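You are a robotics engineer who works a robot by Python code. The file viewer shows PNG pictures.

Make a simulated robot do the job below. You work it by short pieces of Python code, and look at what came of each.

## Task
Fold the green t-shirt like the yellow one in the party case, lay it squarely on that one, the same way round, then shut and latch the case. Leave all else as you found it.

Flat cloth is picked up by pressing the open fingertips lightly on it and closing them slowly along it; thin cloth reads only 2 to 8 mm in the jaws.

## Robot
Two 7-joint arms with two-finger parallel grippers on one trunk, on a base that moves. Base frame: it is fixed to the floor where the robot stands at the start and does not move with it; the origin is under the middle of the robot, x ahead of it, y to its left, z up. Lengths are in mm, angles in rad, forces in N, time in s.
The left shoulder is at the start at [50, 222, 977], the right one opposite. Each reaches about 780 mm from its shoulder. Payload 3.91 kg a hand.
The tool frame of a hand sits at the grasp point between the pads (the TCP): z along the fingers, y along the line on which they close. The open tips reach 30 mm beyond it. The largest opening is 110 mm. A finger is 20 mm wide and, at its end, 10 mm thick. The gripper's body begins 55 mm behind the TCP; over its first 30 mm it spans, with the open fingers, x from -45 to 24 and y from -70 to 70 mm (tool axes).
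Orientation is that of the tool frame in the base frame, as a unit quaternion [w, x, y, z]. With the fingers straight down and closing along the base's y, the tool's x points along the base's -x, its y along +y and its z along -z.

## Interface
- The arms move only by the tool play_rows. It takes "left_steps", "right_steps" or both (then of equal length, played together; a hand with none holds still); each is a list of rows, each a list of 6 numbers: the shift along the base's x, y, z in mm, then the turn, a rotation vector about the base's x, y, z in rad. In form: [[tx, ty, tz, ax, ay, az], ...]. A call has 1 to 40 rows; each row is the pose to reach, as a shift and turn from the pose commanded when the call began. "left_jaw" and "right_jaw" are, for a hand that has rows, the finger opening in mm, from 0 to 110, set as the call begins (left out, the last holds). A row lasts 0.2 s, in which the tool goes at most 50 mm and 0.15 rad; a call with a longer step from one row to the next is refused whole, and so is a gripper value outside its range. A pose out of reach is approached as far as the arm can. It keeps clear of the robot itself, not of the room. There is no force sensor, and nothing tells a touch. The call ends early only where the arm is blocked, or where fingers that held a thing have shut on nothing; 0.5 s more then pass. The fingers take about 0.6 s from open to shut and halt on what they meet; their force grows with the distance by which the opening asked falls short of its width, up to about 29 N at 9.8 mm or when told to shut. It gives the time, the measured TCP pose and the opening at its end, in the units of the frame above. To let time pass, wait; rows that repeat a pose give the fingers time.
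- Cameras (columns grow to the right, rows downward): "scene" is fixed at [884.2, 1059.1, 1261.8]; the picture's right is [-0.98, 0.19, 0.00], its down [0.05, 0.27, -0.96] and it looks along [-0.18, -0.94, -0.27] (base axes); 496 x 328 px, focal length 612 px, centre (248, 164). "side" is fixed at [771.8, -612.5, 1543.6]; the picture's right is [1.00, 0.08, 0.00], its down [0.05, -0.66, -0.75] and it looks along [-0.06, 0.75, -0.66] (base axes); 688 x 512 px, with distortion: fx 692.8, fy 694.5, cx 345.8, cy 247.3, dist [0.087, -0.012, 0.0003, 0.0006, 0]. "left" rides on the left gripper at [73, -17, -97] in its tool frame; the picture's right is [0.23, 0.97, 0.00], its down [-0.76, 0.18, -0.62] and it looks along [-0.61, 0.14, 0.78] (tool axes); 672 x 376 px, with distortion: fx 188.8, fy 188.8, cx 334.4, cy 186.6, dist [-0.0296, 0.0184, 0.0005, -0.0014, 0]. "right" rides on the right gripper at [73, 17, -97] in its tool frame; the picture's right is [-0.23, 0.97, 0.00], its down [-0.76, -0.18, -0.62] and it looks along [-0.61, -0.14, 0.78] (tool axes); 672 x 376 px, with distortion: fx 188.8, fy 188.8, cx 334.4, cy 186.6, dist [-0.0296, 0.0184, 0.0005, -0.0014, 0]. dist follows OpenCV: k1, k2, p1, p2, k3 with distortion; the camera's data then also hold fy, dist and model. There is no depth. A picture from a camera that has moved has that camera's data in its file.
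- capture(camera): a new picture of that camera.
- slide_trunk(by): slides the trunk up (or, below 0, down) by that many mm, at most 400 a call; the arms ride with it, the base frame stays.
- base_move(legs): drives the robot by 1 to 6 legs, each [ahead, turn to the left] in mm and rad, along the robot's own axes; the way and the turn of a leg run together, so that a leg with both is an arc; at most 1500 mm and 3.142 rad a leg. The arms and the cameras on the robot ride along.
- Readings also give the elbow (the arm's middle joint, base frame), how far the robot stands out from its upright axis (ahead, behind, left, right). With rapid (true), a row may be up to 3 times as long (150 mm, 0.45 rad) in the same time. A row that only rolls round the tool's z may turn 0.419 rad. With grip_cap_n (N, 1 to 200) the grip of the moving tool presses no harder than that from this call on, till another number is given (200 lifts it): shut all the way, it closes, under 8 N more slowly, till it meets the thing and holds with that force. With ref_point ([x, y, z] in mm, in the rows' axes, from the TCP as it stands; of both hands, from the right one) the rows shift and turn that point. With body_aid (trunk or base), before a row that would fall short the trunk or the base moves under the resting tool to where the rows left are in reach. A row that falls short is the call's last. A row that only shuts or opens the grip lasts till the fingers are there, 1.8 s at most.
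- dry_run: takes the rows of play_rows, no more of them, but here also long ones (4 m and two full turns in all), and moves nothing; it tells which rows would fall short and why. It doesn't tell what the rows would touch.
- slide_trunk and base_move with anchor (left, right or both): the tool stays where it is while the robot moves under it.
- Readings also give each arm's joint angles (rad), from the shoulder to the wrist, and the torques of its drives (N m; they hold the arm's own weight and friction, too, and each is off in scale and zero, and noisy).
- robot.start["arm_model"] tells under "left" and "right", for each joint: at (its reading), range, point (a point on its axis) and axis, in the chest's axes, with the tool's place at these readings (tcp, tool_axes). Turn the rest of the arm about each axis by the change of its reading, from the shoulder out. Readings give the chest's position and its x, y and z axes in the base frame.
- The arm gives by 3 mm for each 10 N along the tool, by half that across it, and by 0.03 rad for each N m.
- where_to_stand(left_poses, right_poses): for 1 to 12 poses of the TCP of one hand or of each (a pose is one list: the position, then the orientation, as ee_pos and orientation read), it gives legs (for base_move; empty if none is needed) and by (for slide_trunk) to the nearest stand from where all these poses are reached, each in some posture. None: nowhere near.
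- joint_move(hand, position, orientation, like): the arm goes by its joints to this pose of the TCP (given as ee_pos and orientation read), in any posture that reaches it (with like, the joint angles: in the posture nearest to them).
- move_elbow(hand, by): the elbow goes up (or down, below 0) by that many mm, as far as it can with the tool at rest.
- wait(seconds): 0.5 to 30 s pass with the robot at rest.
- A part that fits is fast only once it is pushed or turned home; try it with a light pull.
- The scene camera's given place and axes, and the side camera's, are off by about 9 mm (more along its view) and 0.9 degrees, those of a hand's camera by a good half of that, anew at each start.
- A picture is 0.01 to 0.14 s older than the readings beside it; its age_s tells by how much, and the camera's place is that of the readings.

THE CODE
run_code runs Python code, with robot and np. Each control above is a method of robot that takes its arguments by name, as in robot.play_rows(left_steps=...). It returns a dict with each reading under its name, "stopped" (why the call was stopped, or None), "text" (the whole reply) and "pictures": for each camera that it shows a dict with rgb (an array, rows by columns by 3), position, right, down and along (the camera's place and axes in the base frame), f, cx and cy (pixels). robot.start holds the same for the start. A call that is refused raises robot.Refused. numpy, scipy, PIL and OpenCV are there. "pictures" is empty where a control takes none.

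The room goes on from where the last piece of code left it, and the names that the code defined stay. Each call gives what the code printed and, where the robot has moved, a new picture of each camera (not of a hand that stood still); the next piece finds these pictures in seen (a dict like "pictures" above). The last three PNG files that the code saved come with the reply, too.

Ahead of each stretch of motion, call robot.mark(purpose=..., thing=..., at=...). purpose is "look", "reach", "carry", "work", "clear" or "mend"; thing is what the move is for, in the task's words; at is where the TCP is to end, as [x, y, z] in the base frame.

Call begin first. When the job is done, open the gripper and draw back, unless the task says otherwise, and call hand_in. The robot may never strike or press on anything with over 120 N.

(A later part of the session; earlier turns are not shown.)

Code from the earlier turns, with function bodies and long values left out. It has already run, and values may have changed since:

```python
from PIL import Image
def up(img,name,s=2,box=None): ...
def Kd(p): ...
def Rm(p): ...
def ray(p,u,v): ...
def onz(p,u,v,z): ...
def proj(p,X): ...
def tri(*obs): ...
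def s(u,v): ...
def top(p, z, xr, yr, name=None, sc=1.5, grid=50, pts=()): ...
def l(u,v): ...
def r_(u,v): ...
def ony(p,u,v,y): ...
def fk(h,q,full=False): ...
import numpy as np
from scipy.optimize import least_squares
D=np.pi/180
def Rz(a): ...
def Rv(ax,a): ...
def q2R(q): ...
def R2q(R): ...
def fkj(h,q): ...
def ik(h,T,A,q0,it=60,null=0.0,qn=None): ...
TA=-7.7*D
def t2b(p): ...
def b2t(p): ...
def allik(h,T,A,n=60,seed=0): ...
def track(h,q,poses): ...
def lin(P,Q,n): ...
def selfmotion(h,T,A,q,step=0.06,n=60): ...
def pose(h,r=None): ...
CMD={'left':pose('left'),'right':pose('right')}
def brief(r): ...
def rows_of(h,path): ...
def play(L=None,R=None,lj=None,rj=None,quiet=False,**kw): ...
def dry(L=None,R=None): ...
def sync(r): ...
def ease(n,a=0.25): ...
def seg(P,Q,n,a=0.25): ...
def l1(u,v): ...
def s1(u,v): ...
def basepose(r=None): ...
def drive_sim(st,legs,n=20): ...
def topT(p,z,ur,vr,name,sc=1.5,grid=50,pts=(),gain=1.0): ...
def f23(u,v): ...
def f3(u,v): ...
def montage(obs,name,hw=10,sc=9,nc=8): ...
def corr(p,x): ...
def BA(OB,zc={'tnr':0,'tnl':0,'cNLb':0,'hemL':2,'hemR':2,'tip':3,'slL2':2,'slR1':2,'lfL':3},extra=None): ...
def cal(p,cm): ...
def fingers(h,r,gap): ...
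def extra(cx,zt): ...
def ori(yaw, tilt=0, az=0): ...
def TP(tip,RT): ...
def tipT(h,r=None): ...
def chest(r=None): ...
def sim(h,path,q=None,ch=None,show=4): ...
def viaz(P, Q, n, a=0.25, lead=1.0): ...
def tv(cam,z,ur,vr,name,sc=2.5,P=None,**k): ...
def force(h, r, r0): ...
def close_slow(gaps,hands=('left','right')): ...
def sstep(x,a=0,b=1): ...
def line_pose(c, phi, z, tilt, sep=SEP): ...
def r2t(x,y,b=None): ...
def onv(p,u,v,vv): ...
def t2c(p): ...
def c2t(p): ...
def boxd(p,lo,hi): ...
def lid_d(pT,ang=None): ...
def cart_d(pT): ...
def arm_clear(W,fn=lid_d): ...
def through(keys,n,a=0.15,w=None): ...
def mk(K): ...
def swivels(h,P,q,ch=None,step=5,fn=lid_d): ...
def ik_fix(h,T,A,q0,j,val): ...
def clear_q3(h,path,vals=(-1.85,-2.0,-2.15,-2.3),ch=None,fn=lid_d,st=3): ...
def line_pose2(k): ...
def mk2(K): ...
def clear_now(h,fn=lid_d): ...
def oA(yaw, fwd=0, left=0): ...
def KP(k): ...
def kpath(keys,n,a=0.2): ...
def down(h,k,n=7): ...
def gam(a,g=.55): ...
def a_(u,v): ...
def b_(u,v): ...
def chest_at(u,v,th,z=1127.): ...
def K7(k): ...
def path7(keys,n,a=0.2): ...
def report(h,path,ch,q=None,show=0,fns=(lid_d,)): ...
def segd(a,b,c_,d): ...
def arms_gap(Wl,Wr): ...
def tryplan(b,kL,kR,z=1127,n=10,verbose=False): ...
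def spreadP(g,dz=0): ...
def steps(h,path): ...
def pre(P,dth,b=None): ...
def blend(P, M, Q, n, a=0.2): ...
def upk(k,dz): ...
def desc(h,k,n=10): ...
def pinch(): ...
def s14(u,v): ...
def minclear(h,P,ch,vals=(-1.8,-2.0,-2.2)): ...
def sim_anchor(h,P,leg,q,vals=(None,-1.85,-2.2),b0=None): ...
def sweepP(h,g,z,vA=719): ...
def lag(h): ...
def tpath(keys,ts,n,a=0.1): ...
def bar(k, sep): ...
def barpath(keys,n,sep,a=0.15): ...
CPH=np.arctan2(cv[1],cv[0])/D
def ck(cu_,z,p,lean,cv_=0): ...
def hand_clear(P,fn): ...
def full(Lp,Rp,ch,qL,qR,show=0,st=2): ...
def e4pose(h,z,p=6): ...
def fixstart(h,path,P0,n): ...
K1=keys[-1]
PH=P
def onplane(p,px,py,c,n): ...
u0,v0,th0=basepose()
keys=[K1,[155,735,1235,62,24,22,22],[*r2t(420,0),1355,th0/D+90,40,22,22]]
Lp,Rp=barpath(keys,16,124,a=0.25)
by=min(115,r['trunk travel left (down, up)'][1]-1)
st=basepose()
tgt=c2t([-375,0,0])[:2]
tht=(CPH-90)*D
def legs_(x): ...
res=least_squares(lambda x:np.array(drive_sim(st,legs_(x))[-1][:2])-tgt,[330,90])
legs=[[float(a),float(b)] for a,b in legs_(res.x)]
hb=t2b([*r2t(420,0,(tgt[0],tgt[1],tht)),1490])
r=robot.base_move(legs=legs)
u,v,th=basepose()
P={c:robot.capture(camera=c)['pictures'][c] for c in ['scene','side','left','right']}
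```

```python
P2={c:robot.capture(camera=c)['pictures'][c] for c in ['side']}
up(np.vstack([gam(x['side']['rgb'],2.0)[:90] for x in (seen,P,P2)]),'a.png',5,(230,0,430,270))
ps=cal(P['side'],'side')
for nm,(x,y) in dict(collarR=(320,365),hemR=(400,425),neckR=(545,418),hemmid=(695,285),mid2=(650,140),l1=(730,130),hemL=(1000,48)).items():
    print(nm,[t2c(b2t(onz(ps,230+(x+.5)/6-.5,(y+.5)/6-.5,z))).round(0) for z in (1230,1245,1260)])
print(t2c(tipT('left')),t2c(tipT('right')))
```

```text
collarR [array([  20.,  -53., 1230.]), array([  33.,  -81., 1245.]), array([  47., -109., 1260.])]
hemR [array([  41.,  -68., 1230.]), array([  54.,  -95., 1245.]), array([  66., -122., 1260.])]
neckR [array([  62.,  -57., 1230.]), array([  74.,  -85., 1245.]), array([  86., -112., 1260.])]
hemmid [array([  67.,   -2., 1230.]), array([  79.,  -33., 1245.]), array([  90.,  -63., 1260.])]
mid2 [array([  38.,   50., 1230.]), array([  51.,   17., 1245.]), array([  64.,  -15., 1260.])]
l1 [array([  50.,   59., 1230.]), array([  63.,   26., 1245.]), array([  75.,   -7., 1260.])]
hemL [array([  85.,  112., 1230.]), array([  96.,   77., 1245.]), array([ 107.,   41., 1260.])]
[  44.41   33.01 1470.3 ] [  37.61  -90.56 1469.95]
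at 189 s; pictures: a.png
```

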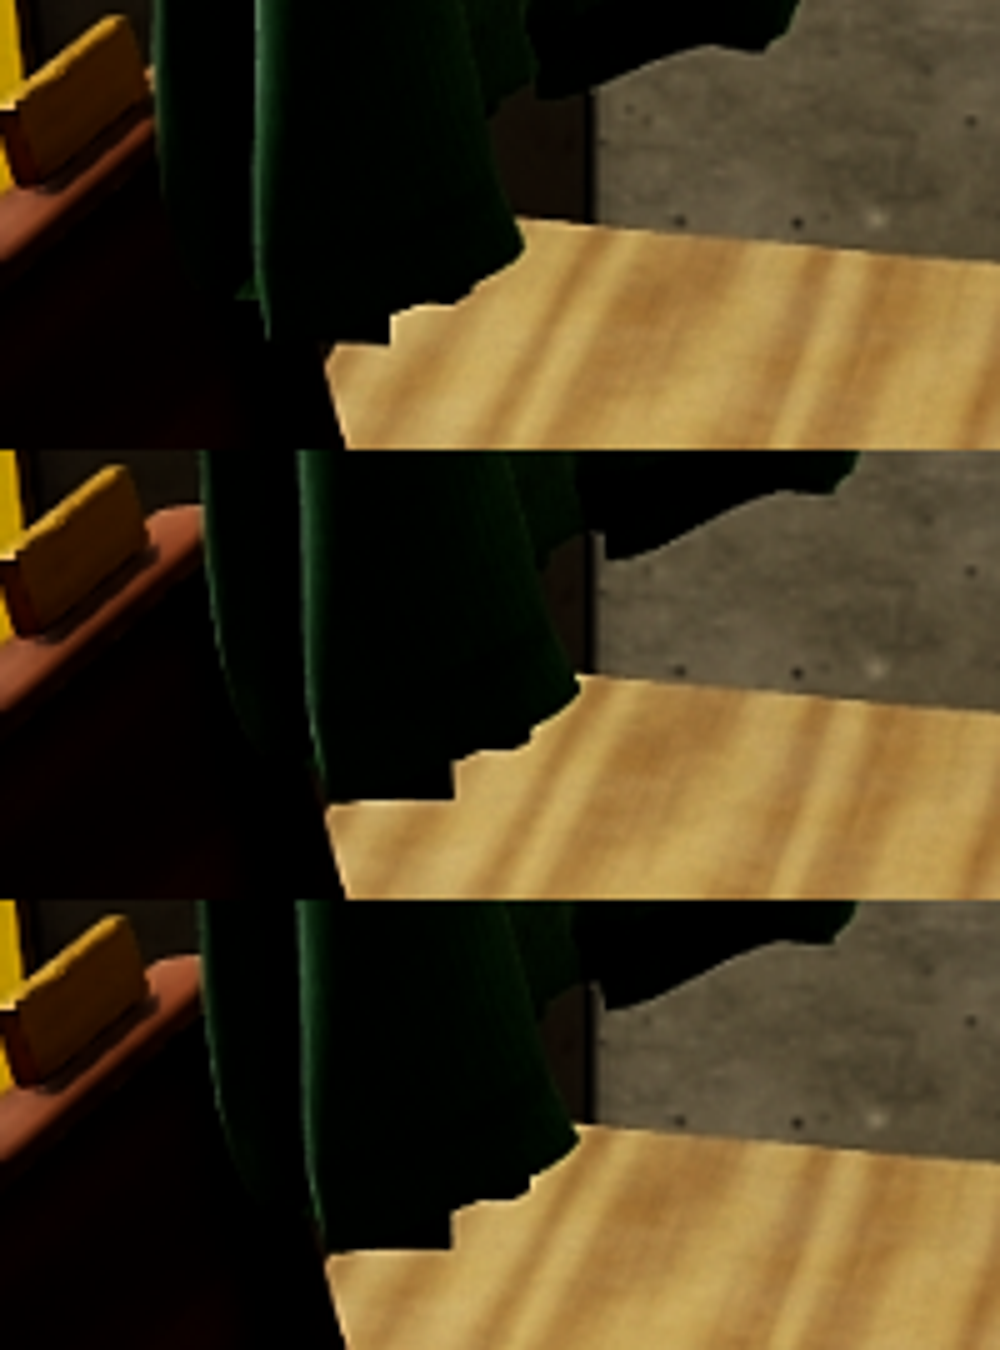

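```python
def curkey(dz=0):
    tl=b2t(CMD['left'][0]+30*CMD['left'][1][:,2]);tr=b2t(CMD['right'][0]+30*CMD['right'][1][:,2]);c=(tl+tr)/2
    return [c[0],c[1],c[2]+dz,np.degrees(np.arctan2(*(tl-tr)[[1,0]]))]
print(curkey(),np.linalg.norm(tipT('left')-tipT('right')))
c0,Rc=chest()
CV=-4
for dz in (-108,-140,-170):
    print('dz',dz)
    ch=(c0+[0,0,dz],Rc)
    k=curkey(dz)+[40,22,22]
    keys=[k,ck(62,min(1270,k[2]-60),26,28,-18),ck(52,1160,10,32,CV),ck(42,1085,4,33,CV)]
    Lp,Rp=barpath(keys,16,124)
    a,b=full(Lp,Rp,ch,None,None)
    keys=[keys[-1],ck(60,1045,3,33,CV),ck(175,935,5,31,CV),ck(274,838,8,28,CV)]
    Lp,Rp=barpath(keys,16,124)
    a,b=full(Lp,Rp,ch,a,b)
    print(' hand cart',min(round(hand_clear(P_,cart_d)) for P_ in Rp))
```

```text
[np.float64(249.92248639872332), np.float64(210.74460217721384), np.float64(1470.1265910535994), np.float64(77.64858834895608)] 123.75959802947686
dz -108
 L lid [137, 136, 135, 136, 118, 97, 82, 72]
 R lid [152, 149, 147, 147, 134, 109, 86, 72]
 R cart 152 hands lid 37 gap 153
  q [ 2.06  0.55 -1.71  1.46 -1.1   1.17 -0.62] [ 2.56  0.87 -1.55  1.89 -0.94  1.46 -0.56]
  q [ 1.66  0.49 -1.21  1.46 -1.38  1.41 -0.56] [ 2.28  0.67 -1.11  1.79 -1.19  1.71 -0.46]
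r 14 e 8.3 0.017 q [ 1.36 -0.01 -1.27  0.31 -1.46  1.22 -1.46] elb [ 130.   32. 1074.] wr [ 416.   40. 1035.]
r 15 e 11.1 0.022 q [ 1.34 -0.02 -1.15  0.31 -1.58  1.22 -1.46] elb [ 130.   33. 1069.] wr [ 416.   41. 1032.]
 L lid [71, 81, 99, 112, 111, 95, 73, 41]
 R lid [72, 81, 100, 109, 112, 103, 67, 16]
 R cart 39 hands lid 38 gap 184
  q [ 1.44  0.21 -1.81  0.51 -1.06  1.02 -1.41] [ 2.05  0.87 -1.72  1.88 -0.97  1.16 -0.57]
  q [ 1.34 -0.02 -1.36  0.31 -1.58  1.22 -1.46] [ 1.65  0.67 -1.15  1.78 -1.22  1.4  -0.47]
 hand cart 53
dz -140
 L lid [133, 130, 130, 132, 113, 95, 81, 72]
 R lid [148, 143, 140, 140, 125, 105, 85, 72]
 R cart 135 hands lid 37 gap 154
  q [ 2.11  0.55 -1.67  1.45 -1.1   1.24 -0.62] [ 2.56  0.85 -1.55  1.83 -0.89  1.47 -0.55]
  q [ 1.71  0.48 -1.18  1.4  -1.38  1.47 -0.6 ] [ 2.28  0.64 -1.11  1.73 -1.16  1.71 -0.45]
r 14 e 3.6 0.007 q [ 1.44 -0.08 -1.31  0.17 -1.39  1.28 -1.5 ] elb [ 136.   50. 1064.] wr [ 423.   40. 1034.]
r 15 e 6.2 0.013 q [ 1.43 -0.08 -1.27  0.17 -1.42  1.27 -1.51] elb [ 136.   51. 1062.] wr [ 422.   40. 1031.]
 L lid [71, 81, 97, 110, 114, 99, 77, 48]
 R lid [72, 81, 98, 108, 110, 103, 72, -3]
 R cart 33 hands lid 38 gap 184
  q [ 1.5   0.25 -1.78  0.59 -1.03  1.07 -1.35] [ 2.1   0.85 -1.68  1.83 -0.92  1.23 -0.56]
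  q [ 1.43 -0.08 -1.35  0.17 -1.42  1.27 -1.51] [ 1.7   0.64 -1.18  1.73 -1.18  1.46 -0.46]
 hand cart 53
dz -170
 L lid [131, 130, 126, 118, 105, 92, 81, 72]
 R lid [147, 144, 134, 124, 113, 101, 84, 72]
 R cart 120 hands lid 37 gap 153
  q [ 2.15  0.55 -1.64  1.45 -1.1   1.3  -0.62] [ 2.56  0.82 -1.55  1.76 -0.85  1.46 -0.55]
  q [ 1.77  0.49 -1.16  1.4  -1.38  1.52 -0.59] [ 2.28  0.61 -1.11  1.66 -1.12  1.71 -0.45]
r 14 e 2.6 0.0 q [ 1.5  -0.11 -1.32  0.1  -1.36  1.34 -1.52] elb [ 138.   61. 1052.] wr [ 425.   39. 1033.]
r 15 e 5.7 0.012 q [ 1.46 -0.01 -1.28  0.3  -1.43  1.3  -1.42] elb [ 135.   32. 1042.] wr [ 423.   40. 1030.]
 L lid [71, 81, 96, 108, 114, 101, 80, 53]
 R lid [72, 81, 97, 106, 108, 101, 74, -13]
 R cart 17 hands lid 38 gap 184
  q [ 1.56  0.27 -1.77  0.63 -1.02  1.13 -1.31] [ 2.14  0.82 -1.65  1.77 -0.88  1.3  -0.56]
  q [ 1.46 -0.11 -1.34  0.1  -1.43  1.3  -1.52] [ 1.76  0.61 -1.16  1.67 -1.14  1.52 -0.45]
 hand cart 53
at 189 s; pictures: none, as the robot has not moved
```

```python
ps0=cal(PH['side'],'side')
b0=(-294.46,719.53,-4.56*D)
def legpt(p,px,py,b,y):
    n=np.array([-np.sin(b[2]),np.cos(b[2]),0]);c=np.array([b[0],b[1],0])+n*y
    X=onplane(p,px,py,c,n);f=np.array([np.cos(b[2]),np.sin(b[2]),0]);return round((X-c)@f),round(X[2])
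for nm,(x,y) in dict(hip=(50,167),yellowfront=(160,230),thighfront=(178,272),knee=(165,300),lidfront=(100,135),wheel=(112,382)).items():
    print(nm,[legpt(ps0,x,y,b0,yy) for yy in (-110,-150,-190)])
up(PH['side']['rgb'],'a.png',3,(0,0,260,440))
up(P['side']['rgb'],'b.png',3,(0,72,260,512))
u,v,th=basepose()
for fw,dth,pe in ((0,0,8),(0,0,14),(0,0,18),(10,2.5,8),(10,2.5,12),(20,2.5,8),(20,2.5,12),(20,4,10)):
    b=(u+fw*np.cos(th),v+fw*np.sin(th),th/D+dth);ch=chest_at(*b,1130);print('fw',fw,dth,pe)
    keys=[ck(62,1270,26,28,-10),ck(42,1085,4,33,CV),ck(60,1045,3,33,CV),ck(175,935,pe/2+2,33,CV),ck(274,838,pe,32,CV)]
    Lp,Rp=barpath(keys,20,124)
    a=sim('left',Lp,ch=ch,show=0);b_=sim('right',Rp,ch=ch,show=0)
    print('  q4',a[-1][0][3].round(2),b_[-1][0][3].round(2),'lid',min(round(arm_clear(W)) for q,W in a),min(round(arm_clear(W)) for q,W in b_),'cart',min(round(arm_clear(W,cart_d)) for q,W in b_),min(round(hand_clear(P_,cart_d)) for P_ in Rp))
```

```text
hip [(-120, 723), (-82, 756), (-45, 790)]
yellowfront [(105, 608), (133, 646), (162, 684)]
thighfront [(126, 492), (154, 535), (181, 578)]
knee [(76, 390), (105, 437), (135, 484)]
lidfront [(21, 825), (53, 854), (85, 883)]
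wheel [(-153, 10), (-114, 72), (-75, 135)]
fw 0 0 8
r 18 e 9.1 0.018 q [ 1.33  0.04 -1.2   0.36 -1.46  1.21 -1.47] elb [ 128.   18. 1066.] wr [ 414.   28. 1028.]
r 19 e 12.1 0.024 q [ 1.3   0.03 -1.06  0.36 -1.6   1.23 -1.48] elb [ 127.   21. 1060.] wr [ 413.   28. 1025.]
  q4 0.46 0.36 lid 34 28 cart 26 46
fw 0 0 14
  q4 0.73 0.41 lid 62 37 cart 24 48
fw 0 0 18
  q4 0.85 0.62 lid 70 66 cart 24 49
fw 10 2.5 8
  q4 0.46 0.44 lid 36 43 cart 23 46
fw 10 2.5 12
  q4 0.66 0.64 lid 56 69 cart 24 47
fw 20 2.5 8
  q4 0.63 0.61 lid 51 65 cart 23 46
fw 20 2.5 12
  q4 0.78 0.76 lid 65 71 cart 22 47
fw 20 4 10
  q4 0.63 0.76 lid 53 71 cart 24 46
at 189 s; pictures: a.png, b.png
```

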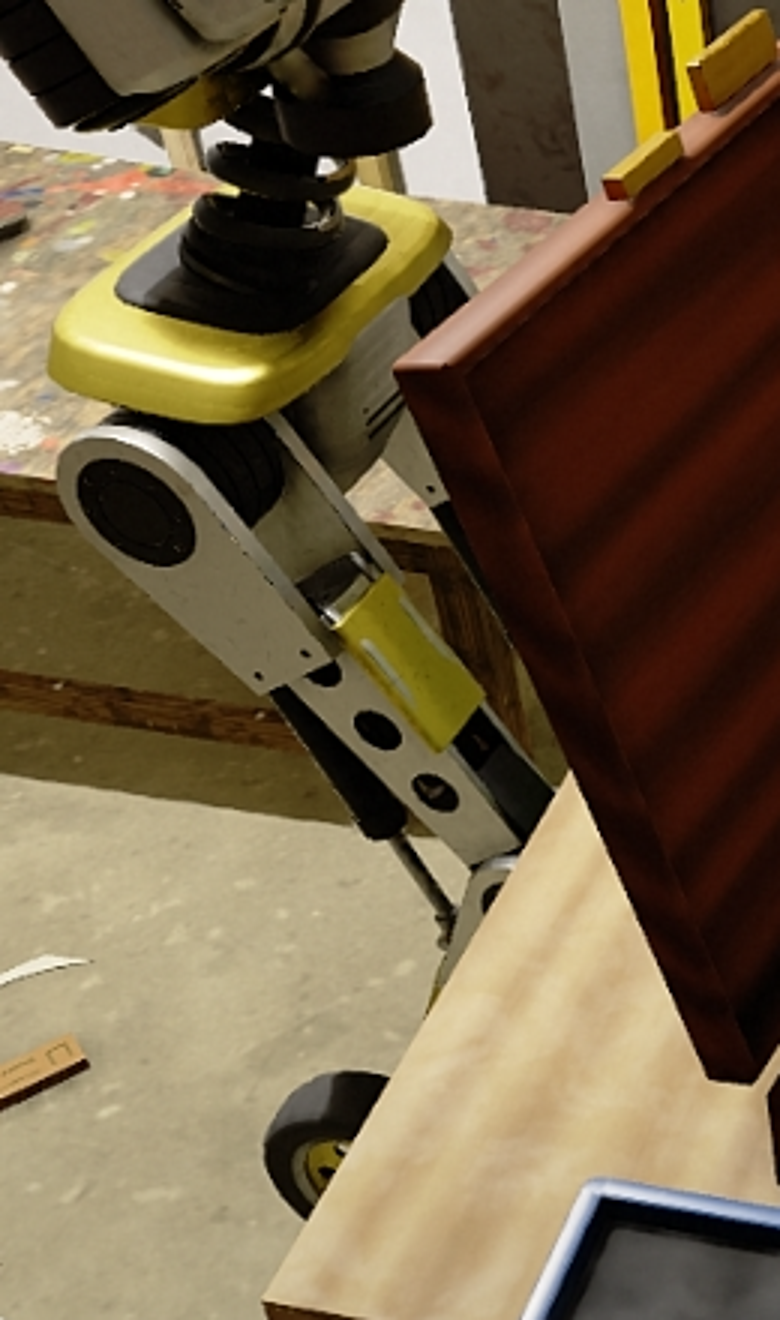

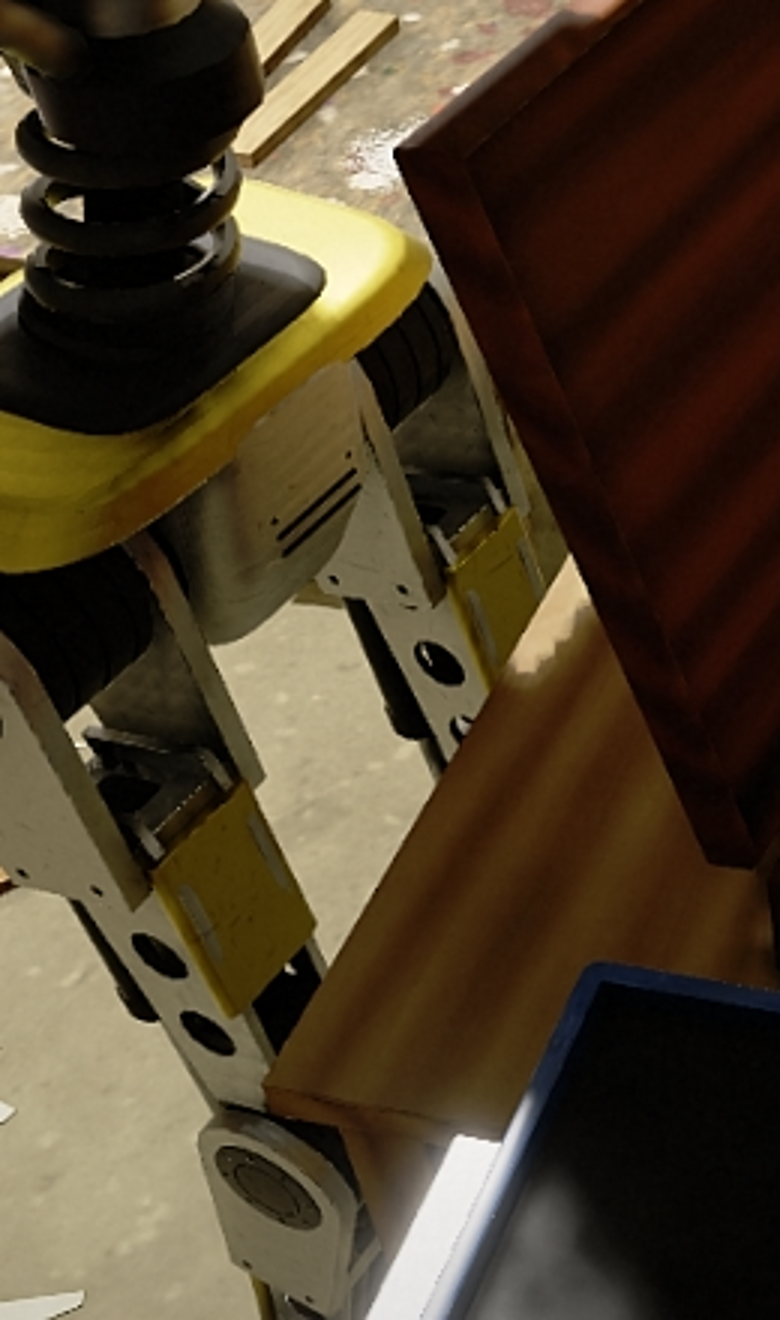

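```python
def ck2(cu_,z,p,lL,lR,cv_=-4): q=c2t([cu_,cv_,z]);return [q[0],q[1],z,CPH,p,lL,lR]
c0,Rc=chest()
for zc in (1130,1160):
  for lL,lR,pe in ((18,22,18),(22,22,18),(22,24,18),(25,26,18),(22,24,22)):
    dz=zc-c0[2];ch=(c0+[0,0,dz],Rc)
    keys=[curkey(dz)+[40,22,22],ck2(62,1270,26,lL,lR,-14),ck2(52,1160,10,lL,lR),ck2(44,1085,4,lL,lR),ck2(62,1045,3,lL,lR),ck2(175,935,pe/2+2,lL,lR),ck2(276,838,pe,lL,lR)]
    Lp,Rp=barpath(keys,24,124);print(zc,lL,lR,pe)
    a=sim('left',Lp,ch=ch,show=0);b_=sim('right',Rp,ch=ch,show=0)
    print('  q4',a[-1][0][3].round(2),b_[-1][0][3].round(2),'lid',[round(arm_clear(W)) for q,W in a][8::3],[round(arm_clear(W)) for q,W in b_][8::3],'cart',min(round(arm_clear(W,cart_d)) for q,W in b_),'hands',min(round(hand_clear(P_,lid_d)) for P_ in Lp+Rp))
    print('  elbows',t2c(a[-1][1][3]).round(),t2c(b_[-1][1][3]).round(),'shoulders',t2c(a[-1][1][1]).round(),t2c(b_[-1][1][1]).round())
```

```text
1130 18 22 18
  q4 0.9 0.63 lid [100, 76, 84, 95, 71, 56] [110, 75, 88, 96, 81, 52] cart 42 hands 43
  elbows [ -27.  271. 1112.] [ -51. -260. 1067.] shoulders [-319.  212. 1130.] [-341. -232. 1130.]
1130 22 22 18
  q4 0.89 0.63 lid [98, 78, 89, 102, 78, 62] [109, 75, 88, 96, 81, 52] cart 42 hands 43
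  elbows [ -29.  279. 1105.] [ -51. -260. 1067.] shoulders [-319.  212. 1130.] [-341. -232. 1130.]
1130 22 24 18
  q4 0.89 0.63 lid [98, 78, 89, 102, 78, 62] [108, 77, 90, 99, 84, 54] cart 39 hands 43
  elbows [ -29.  279. 1105.] [ -52. -263. 1065.] shoulders [-319.  212. 1130.] [-341. -232. 1130.]
1130 25 26 18
  q4 0.88 0.62 lid [96, 77, 93, 106, 83, 66] [107, 76, 93, 101, 87, 57] cart 36 hands 42
  elbows [ -31.  285. 1100.] [ -53. -265. 1062.] shoulders [-319.  212. 1130.] [-341. -232. 1130.]
1130 22 24 22
  q4 1.0 0.77 lid [97, 78, 88, 100, 84, 70] [108, 77, 89, 96, 87, 71] cart 33 hands 43
  elbows [ -32.  292. 1109.] [ -56. -283. 1060.] shoulders [-319.  212. 1130.] [-341. -232. 1130.]
1160 18 22 18
  q4 0.84 0.54 lid [108, 76, 85, 93, 68, 50] [119, 75, 88, 97, 79, 39] cart 58 hands 41
  elbows [ -27.  263. 1125.] [ -53. -247. 1084.] shoulders [-319.  212. 1160.] [-341. -232. 1160.]
1160 22 22 18
  q4 0.83 0.54 lid [105, 75, 89, 99, 74, 56] [119, 75, 88, 97, 79, 39] cart 58 hands 41
  elbows [ -30.  271. 1118.] [ -53. -247. 1084.] shoulders [-319.  212. 1160.] [-341. -232. 1160.]
1160 22 24 18
  q4 0.83 0.53 lid [105, 75, 89, 99, 74, 56] [118, 75, 90, 99, 82, 41] cart 52 hands 41
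  elbows [ -30.  271. 1118.] [ -54. -249. 1082.] shoulders [-319.  212. 1160.] [-341. -232. 1160.]
1160 25 26 18
  q4 0.82 0.52 lid [104, 74, 93, 104, 79, 60] [117, 74, 93, 102, 85, 42] cart 45 hands 40
  elbows [ -32.  276. 1112.] [ -55. -251. 1079.] shoulders [-319.  212. 1160.] [-341. -232. 1160.]
1160 22 24 22
  q4 0.94 0.7 lid [105, 75, 89, 101, 79, 65] [117, 75, 90, 97, 86, 65] cart 49 hands 41
  elbows [ -32.  285. 1121.] [ -58. -273. 1076.] shoulders [-319.  212. 1160.] [-341. -232. 1160.]
at 189 s; pictures: none, as the robot has not moved
```

```python
kend=ck2(46,1092,4,19,22)
robot.mark(purpose='carry',thing='green t-shirt',at=[float(x) for x in bar(kend,124)[1][0]])
r=robot.slide_trunk(by=-103);sync(r);print(r['stopped'])
keys=[curkey()+[40,22,22],ck2(58,1275,27,20,22,-16),ck2(54,1170,12,19,22,-6),kend]
Lp,Rp=barpath(keys,14,124,a=0.3)
Lb,Rb=bar(keys[0],124)
Lp=fixstart('left',Lp,Lb,6);Rp=fixstart('right',Rp,Rb,6)
print(steps('left',Lp),steps('right',Rp));full(Lp,Rp,chest(),None,None)
if not r['stopped']:
    r=play(Lp,Rp);print(clear_now('left'),clear_now('right'),clear_now('right',cart_d))
```

```text
t 191.8 stopped None base [293.0, 188.8, -0.339] chest [293.6, 189.8, 1134.9] out [440.0, 290.0, 420.0, 420.0]
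  left tcp(T) [ 248.4  285.4 1389.5] gap 8.2 elbow(T) [ 102.  609. 1358.] q [ 2.57  0.55 -1.54  1.45 -1.11  1.47 -0.63] tq [ 5.83 -0.53  2.49 -3.59 -0.4  -0.52  0.07]
  right tcp(T) [ 217.3  143.2 1388.6] gap 6.9 elbow(T) [   8.  -91. 1321.] q [ 2.29  0.49 -1.12  1.46 -1.39  1.71 -0.53] tq [ 9.71  0.3   3.02 -3.02 -0.46 -0.7   0.11]
None
(np.float64(28.4), np.float64(0.073)) (np.float64(28.4), np.float64(0.073))
 L lid [137, 136, 134, 132, 107, 86, 80]
 R lid [153, 149, 144, 141, 120, 93, 82]
 R cart 175 hands lid 45 gap 144
  q [ 2.16  0.55 -1.76  1.46 -1.11  1.33 -0.62] [ 2.56  0.71 -1.54  1.8  -1.    1.47 -0.47]
  q [ 1.77  0.49 -1.29  1.46 -1.39  1.54 -0.53] [ 2.29  0.56 -1.12  1.71 -1.24  1.71 -0.41]
t 195.3 stopped None base [293.0, 188.7, -0.339] chest [293.7, 189.6, 1135.4] out [480.0, 290.0, 470.0, 430.0]
  left tcp(T) [ 269.   305.5 1119.1] gap 8.2 elbow(T) [ 168.  639. 1263.] q [ 2.15  0.71 -1.76  1.81 -1.02  1.33 -0.47] tq [ 8.36 -1.11  4.46 -2.71  0.11 -0.16  0.03]
  right tcp(T) [ 244.6  161.9 1118.8] gap 6.9 elbow(T) [  62. -122. 1188.] q [ 1.75  0.56 -1.27  1.72 -1.26  1.55 -0.4 ] tq [13.88  0.4   5.81 -1.92  0.06 -0.39  0.1 ]
79 80 172
at 196 s; pictures: scene, right, left, side
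```

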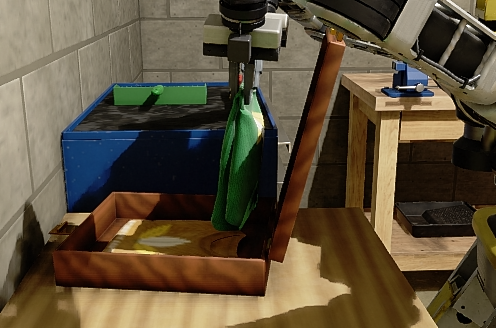

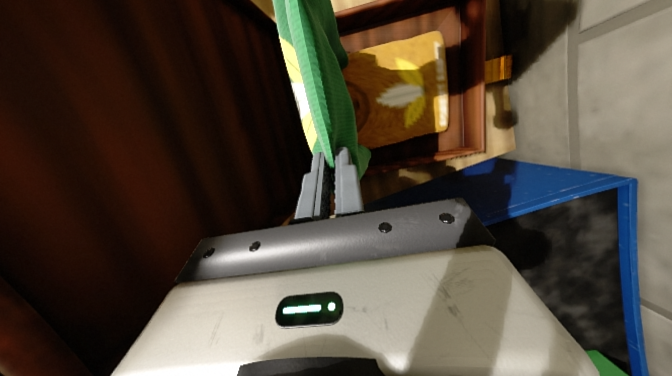

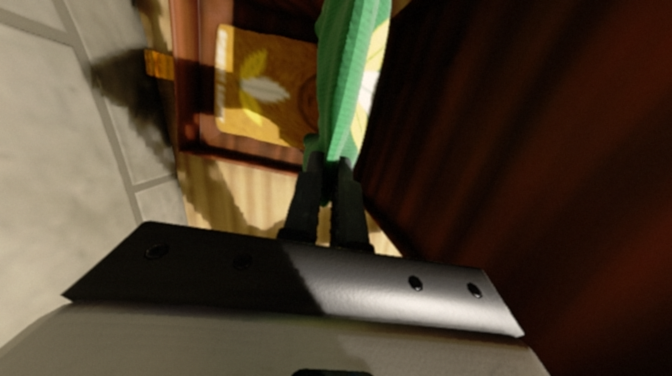

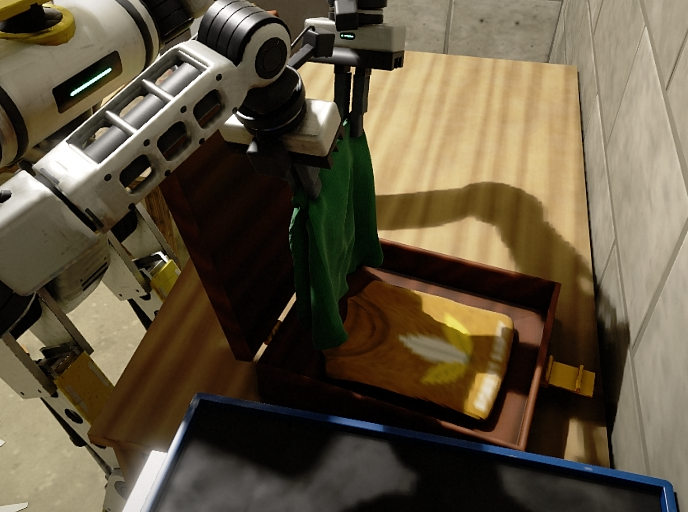

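```python
P={c:robot.capture(camera=c)['pictures'][c] for c in ['scene','side','left','right']};PG=P
up(gam(P['side']['rgb'],1.7),'a.png',4.5,(260,110,530,430))
up(gam(P['scene']['rgb'],1.5),'b.png',5,(40,70,310,300))
def topC(cam,z,ur,vr,name,sc=2.5,P=None,gain=1.0,pts=(),grid=50):
    p=cal((P or seen)[cam],cam);q=dict(p);M=Rz(-(CPH-90)*D)@Rz(-TA)
    q['position']=t2c(b2t(p['position']))
    for k in ('right','down','along'): q[k]=M@np.array(p[k])
    if gain!=1.0: q['rgb']=(255*(np.asarray(p['rgb'])/255.)**(1/gain)).astype(np.uint8)
    return top(q,z,ur,vr,name,sc,grid,pts)
ims=[]
for cam in ('left','right','side'):
    topC(cam,820,(0,440),(-170,170),'t.png',1.6,P=P,gain=1.5);ims.append(np.array(Image.open('t.png').convert('RGB')))
Image.fromarray(np.hstack(ims)).save('c.png')
import os;os.remove('t.png')
```

```text
at 197 s; pictures: a.png, b.png, c.png
```

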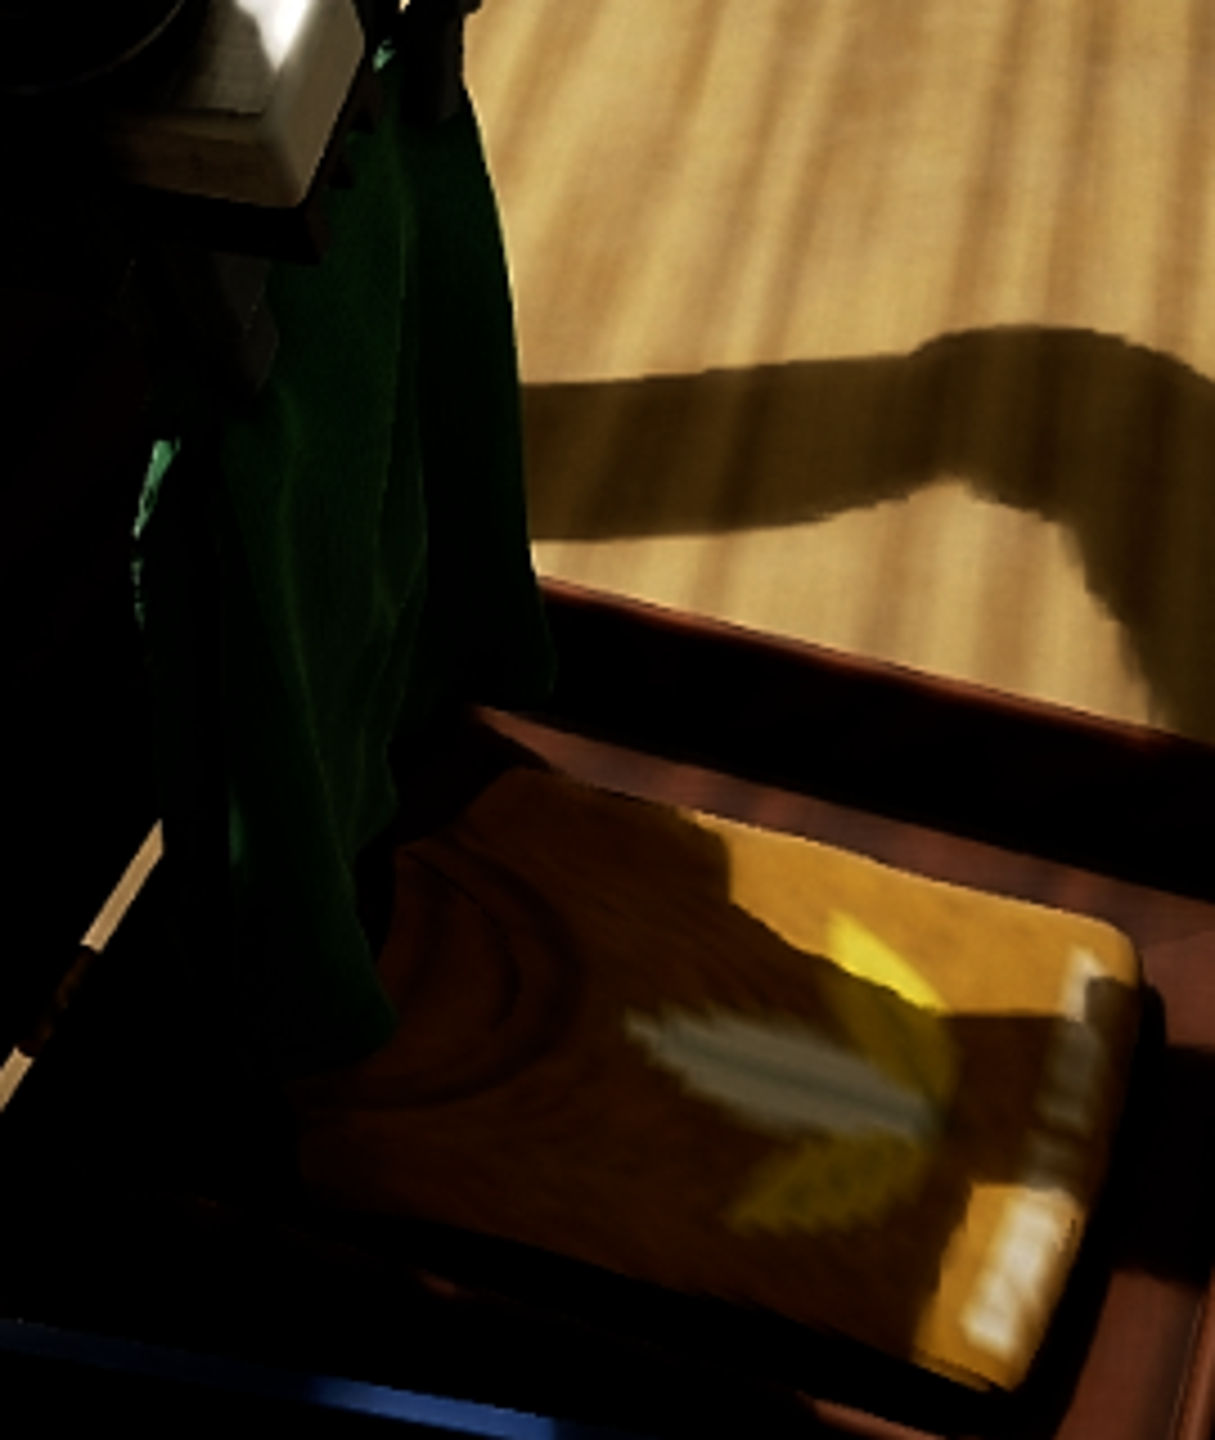

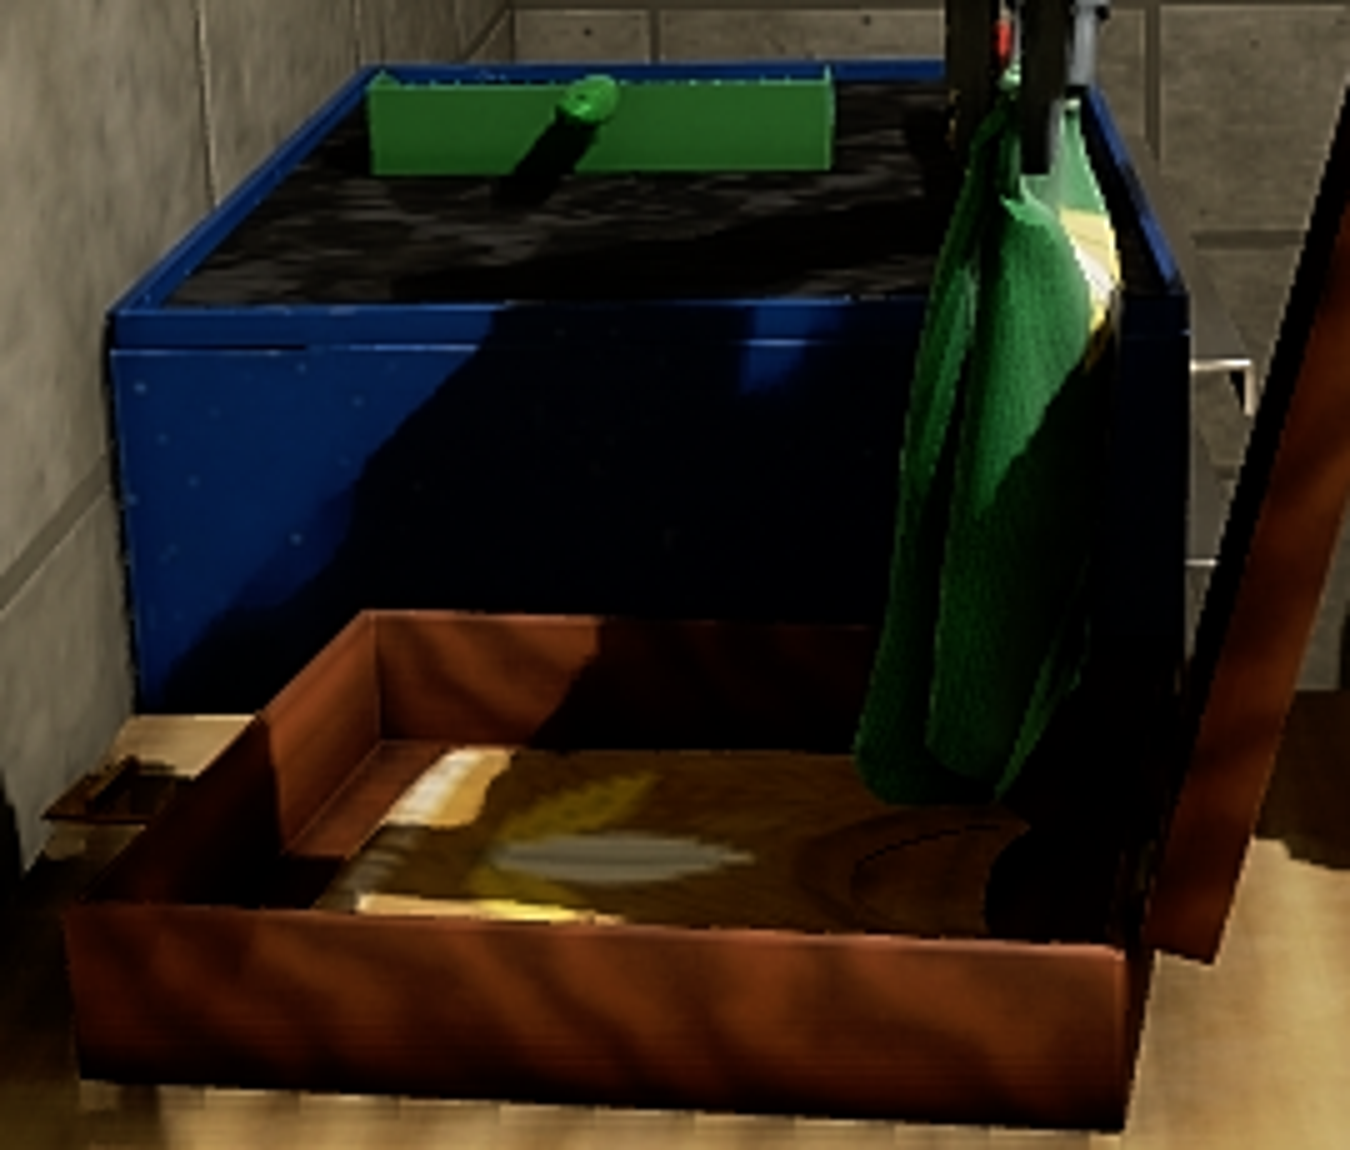

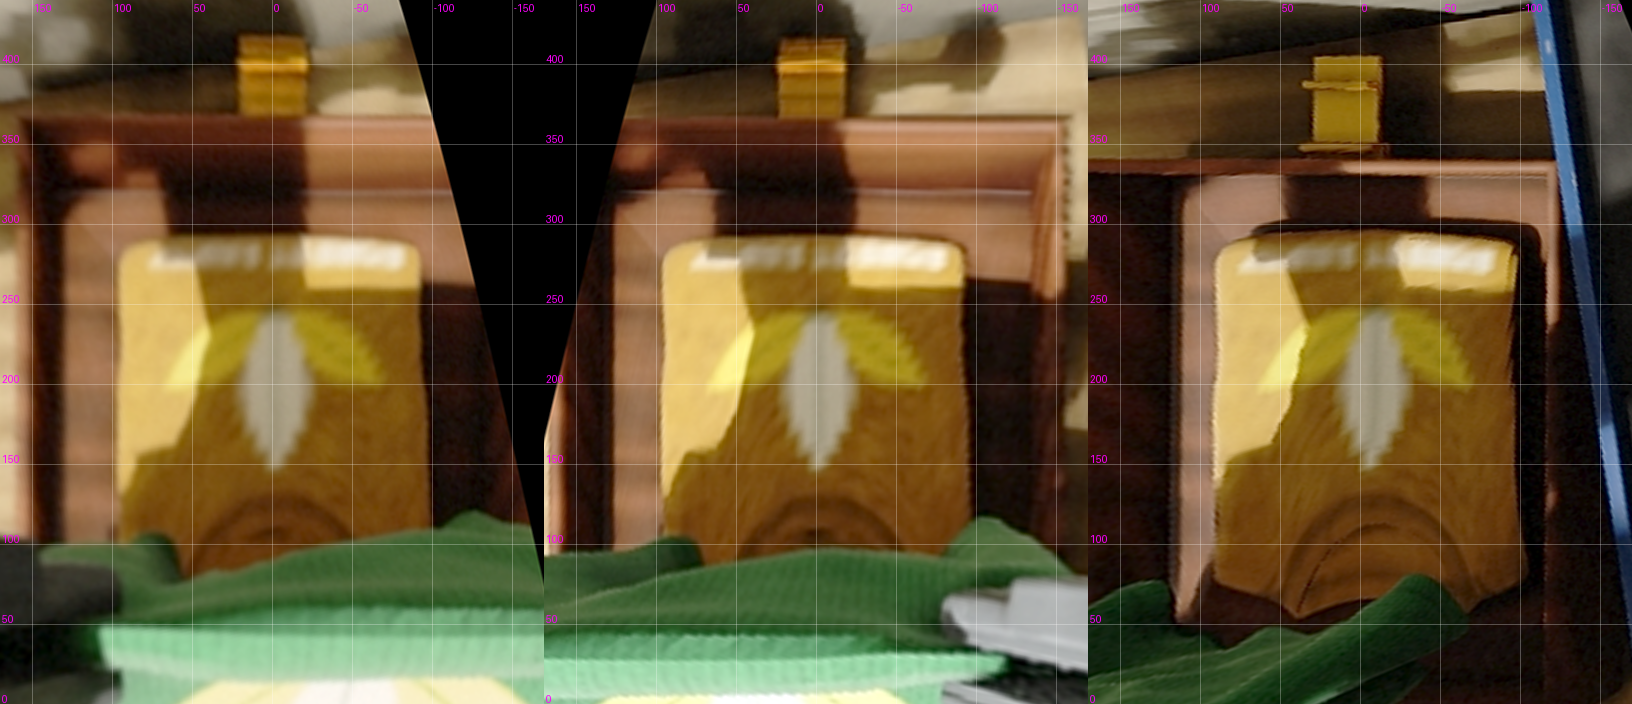

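```python
keys=[kend,ck2(34,1072,-2,19,22),ck2(28,1056,-5,19,22),ck2(54,1044,-5,19,22),ck2(100,1019,-3,19,22),ck2(163,967,3,19,22),ck2(224,898,10,19,22),ck2(256,855,15,19,22),ck2(265,840,16,19,22)]
Lp,Rp=barpath(keys,26,124,a=0.3)
print(steps('left',Lp),steps('right',Rp));full(Lp,Rp,chest(),None,None)
print(np.array([t2c(b2t(T+30*A[:,2])) for T,A in Lp]).round()[:,[0,2]].tolist())
d=dry(Lp,Rp)
```

```text
(np.float64(22.2), np.float64(0.039)) (np.float64(22.2), np.float64(0.039))
 L lid [79, 79, 78, 82, 94, 101, 95, 89, 82, 74, 68, 63, 60]
 R lid [81, 80, 77, 82, 96, 102, 103, 101, 96, 87, 78, 69, 61]
 R cart 45 hands lid 31 gap 144
  q [ 1.53  0.34 -1.9   0.93 -1.25  0.87 -1.06] [ 2.15  0.71 -1.76  1.8  -0.95  1.35 -0.47]
  q [ 1.35  0.14 -1.44  0.69 -1.55  1.05 -1.2 ] [ 1.75  0.56 -1.27  1.71 -1.2   1.57 -0.39]
[[45.0, 1091.0], [44.0, 1089.0], [41.0, 1084.0], [37.0, 1078.0], [32.0, 1069.0], [28.0, 1056.0], [41.0, 1048.0], [62.0, 1040.0], [80.0, 1031.0], [98.0, 1020.0], [115.0, 1008.0], [131.0, 996.0], [147.0, 982.0], [162.0, 968.0], [176.0, 954.0], [190.0, 939.0], [203.0, 923.0], [216.0, 908.0], [229.0, 892.0], [239.0, 879.0], [247.0, 868.0], [254.0, 858.0], [259.0, 850.0], [262.0, 845.0], [264.0, 841.0], [265.0, 840.0]]
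dry: every row is in reach
at 197 s; pictures: scene, side
```

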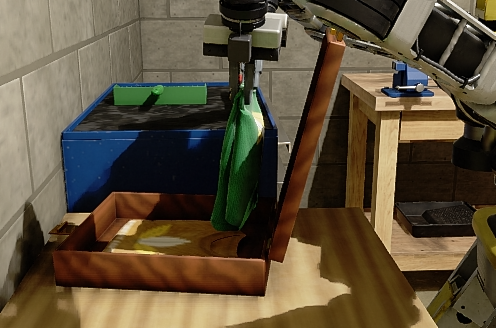

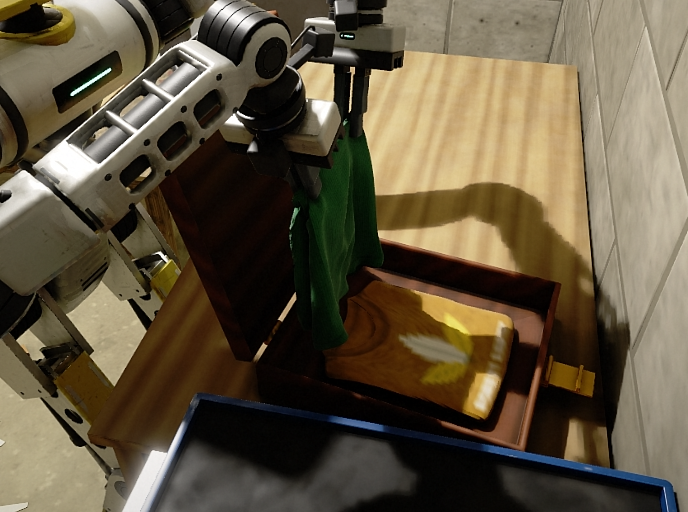

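```python
keys1=keys[:5]+[ck2(140,988,1,19,22)]
Lp,Rp=barpath(keys1,14,124,a=0.3)
print(np.array([t2c(b2t(T+30*A[:,2])) for T,A in Lp]).round()[:,[0,2]].tolist())
robot.mark(purpose='carry',thing='green t-shirt',at=[float(x) for x in bar(keys[-1],124)[1][0]])
r=play(Lp,Rp)
P={c:robot.capture(camera=c)['pictures'][c] for c in ['scene','side','left','right']}
up(gam(P['side']['rgb'],0.6),'a.png',4,(260,150,600,450))
up(gam(P['scene']['rgb'],0.7),'b.png',5,(40,110,310,300))
```

```text
[[45.0, 1091.0], [42.0, 1087.0], [38.0, 1079.0], [32.0, 1067.0], [30.0, 1053.0], [49.0, 1046.0], [66.0, 1038.0], [83.0, 1029.0], [98.0, 1020.0], [113.0, 1010.0], [125.0, 1001.0], [134.0, 994.0], [138.0, 989.0], [140.0, 988.0]]
t 199.7 stopped None base [293.0, 188.7, -0.339] chest [293.7, 189.7, 1134.9] out [580.0, 290.0, 430.0, 390.0]
  left tcp(T) [ 362.7  290.6 1015. ] gap 8.2 elbow(T) [ 210.  591. 1209.] q [ 1.88  0.56 -1.84  1.44 -1.09  1.24 -0.73] tq [10.49 -0.7   4.64 -1.92  0.16 -0.13  0.02]
  right tcp(T) [ 339.5  146.5 1015.1] gap 6.6 elbow(T) [  94.  -87. 1141.] q [ 1.58  0.41 -1.4   1.31 -1.36  1.45 -0.72] tq [15.57  0.02  5.23 -0.83  0.13 -0.23  0.1 ]
at 200 s; pictures: scene, right, left, side, a.png, b.png
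```

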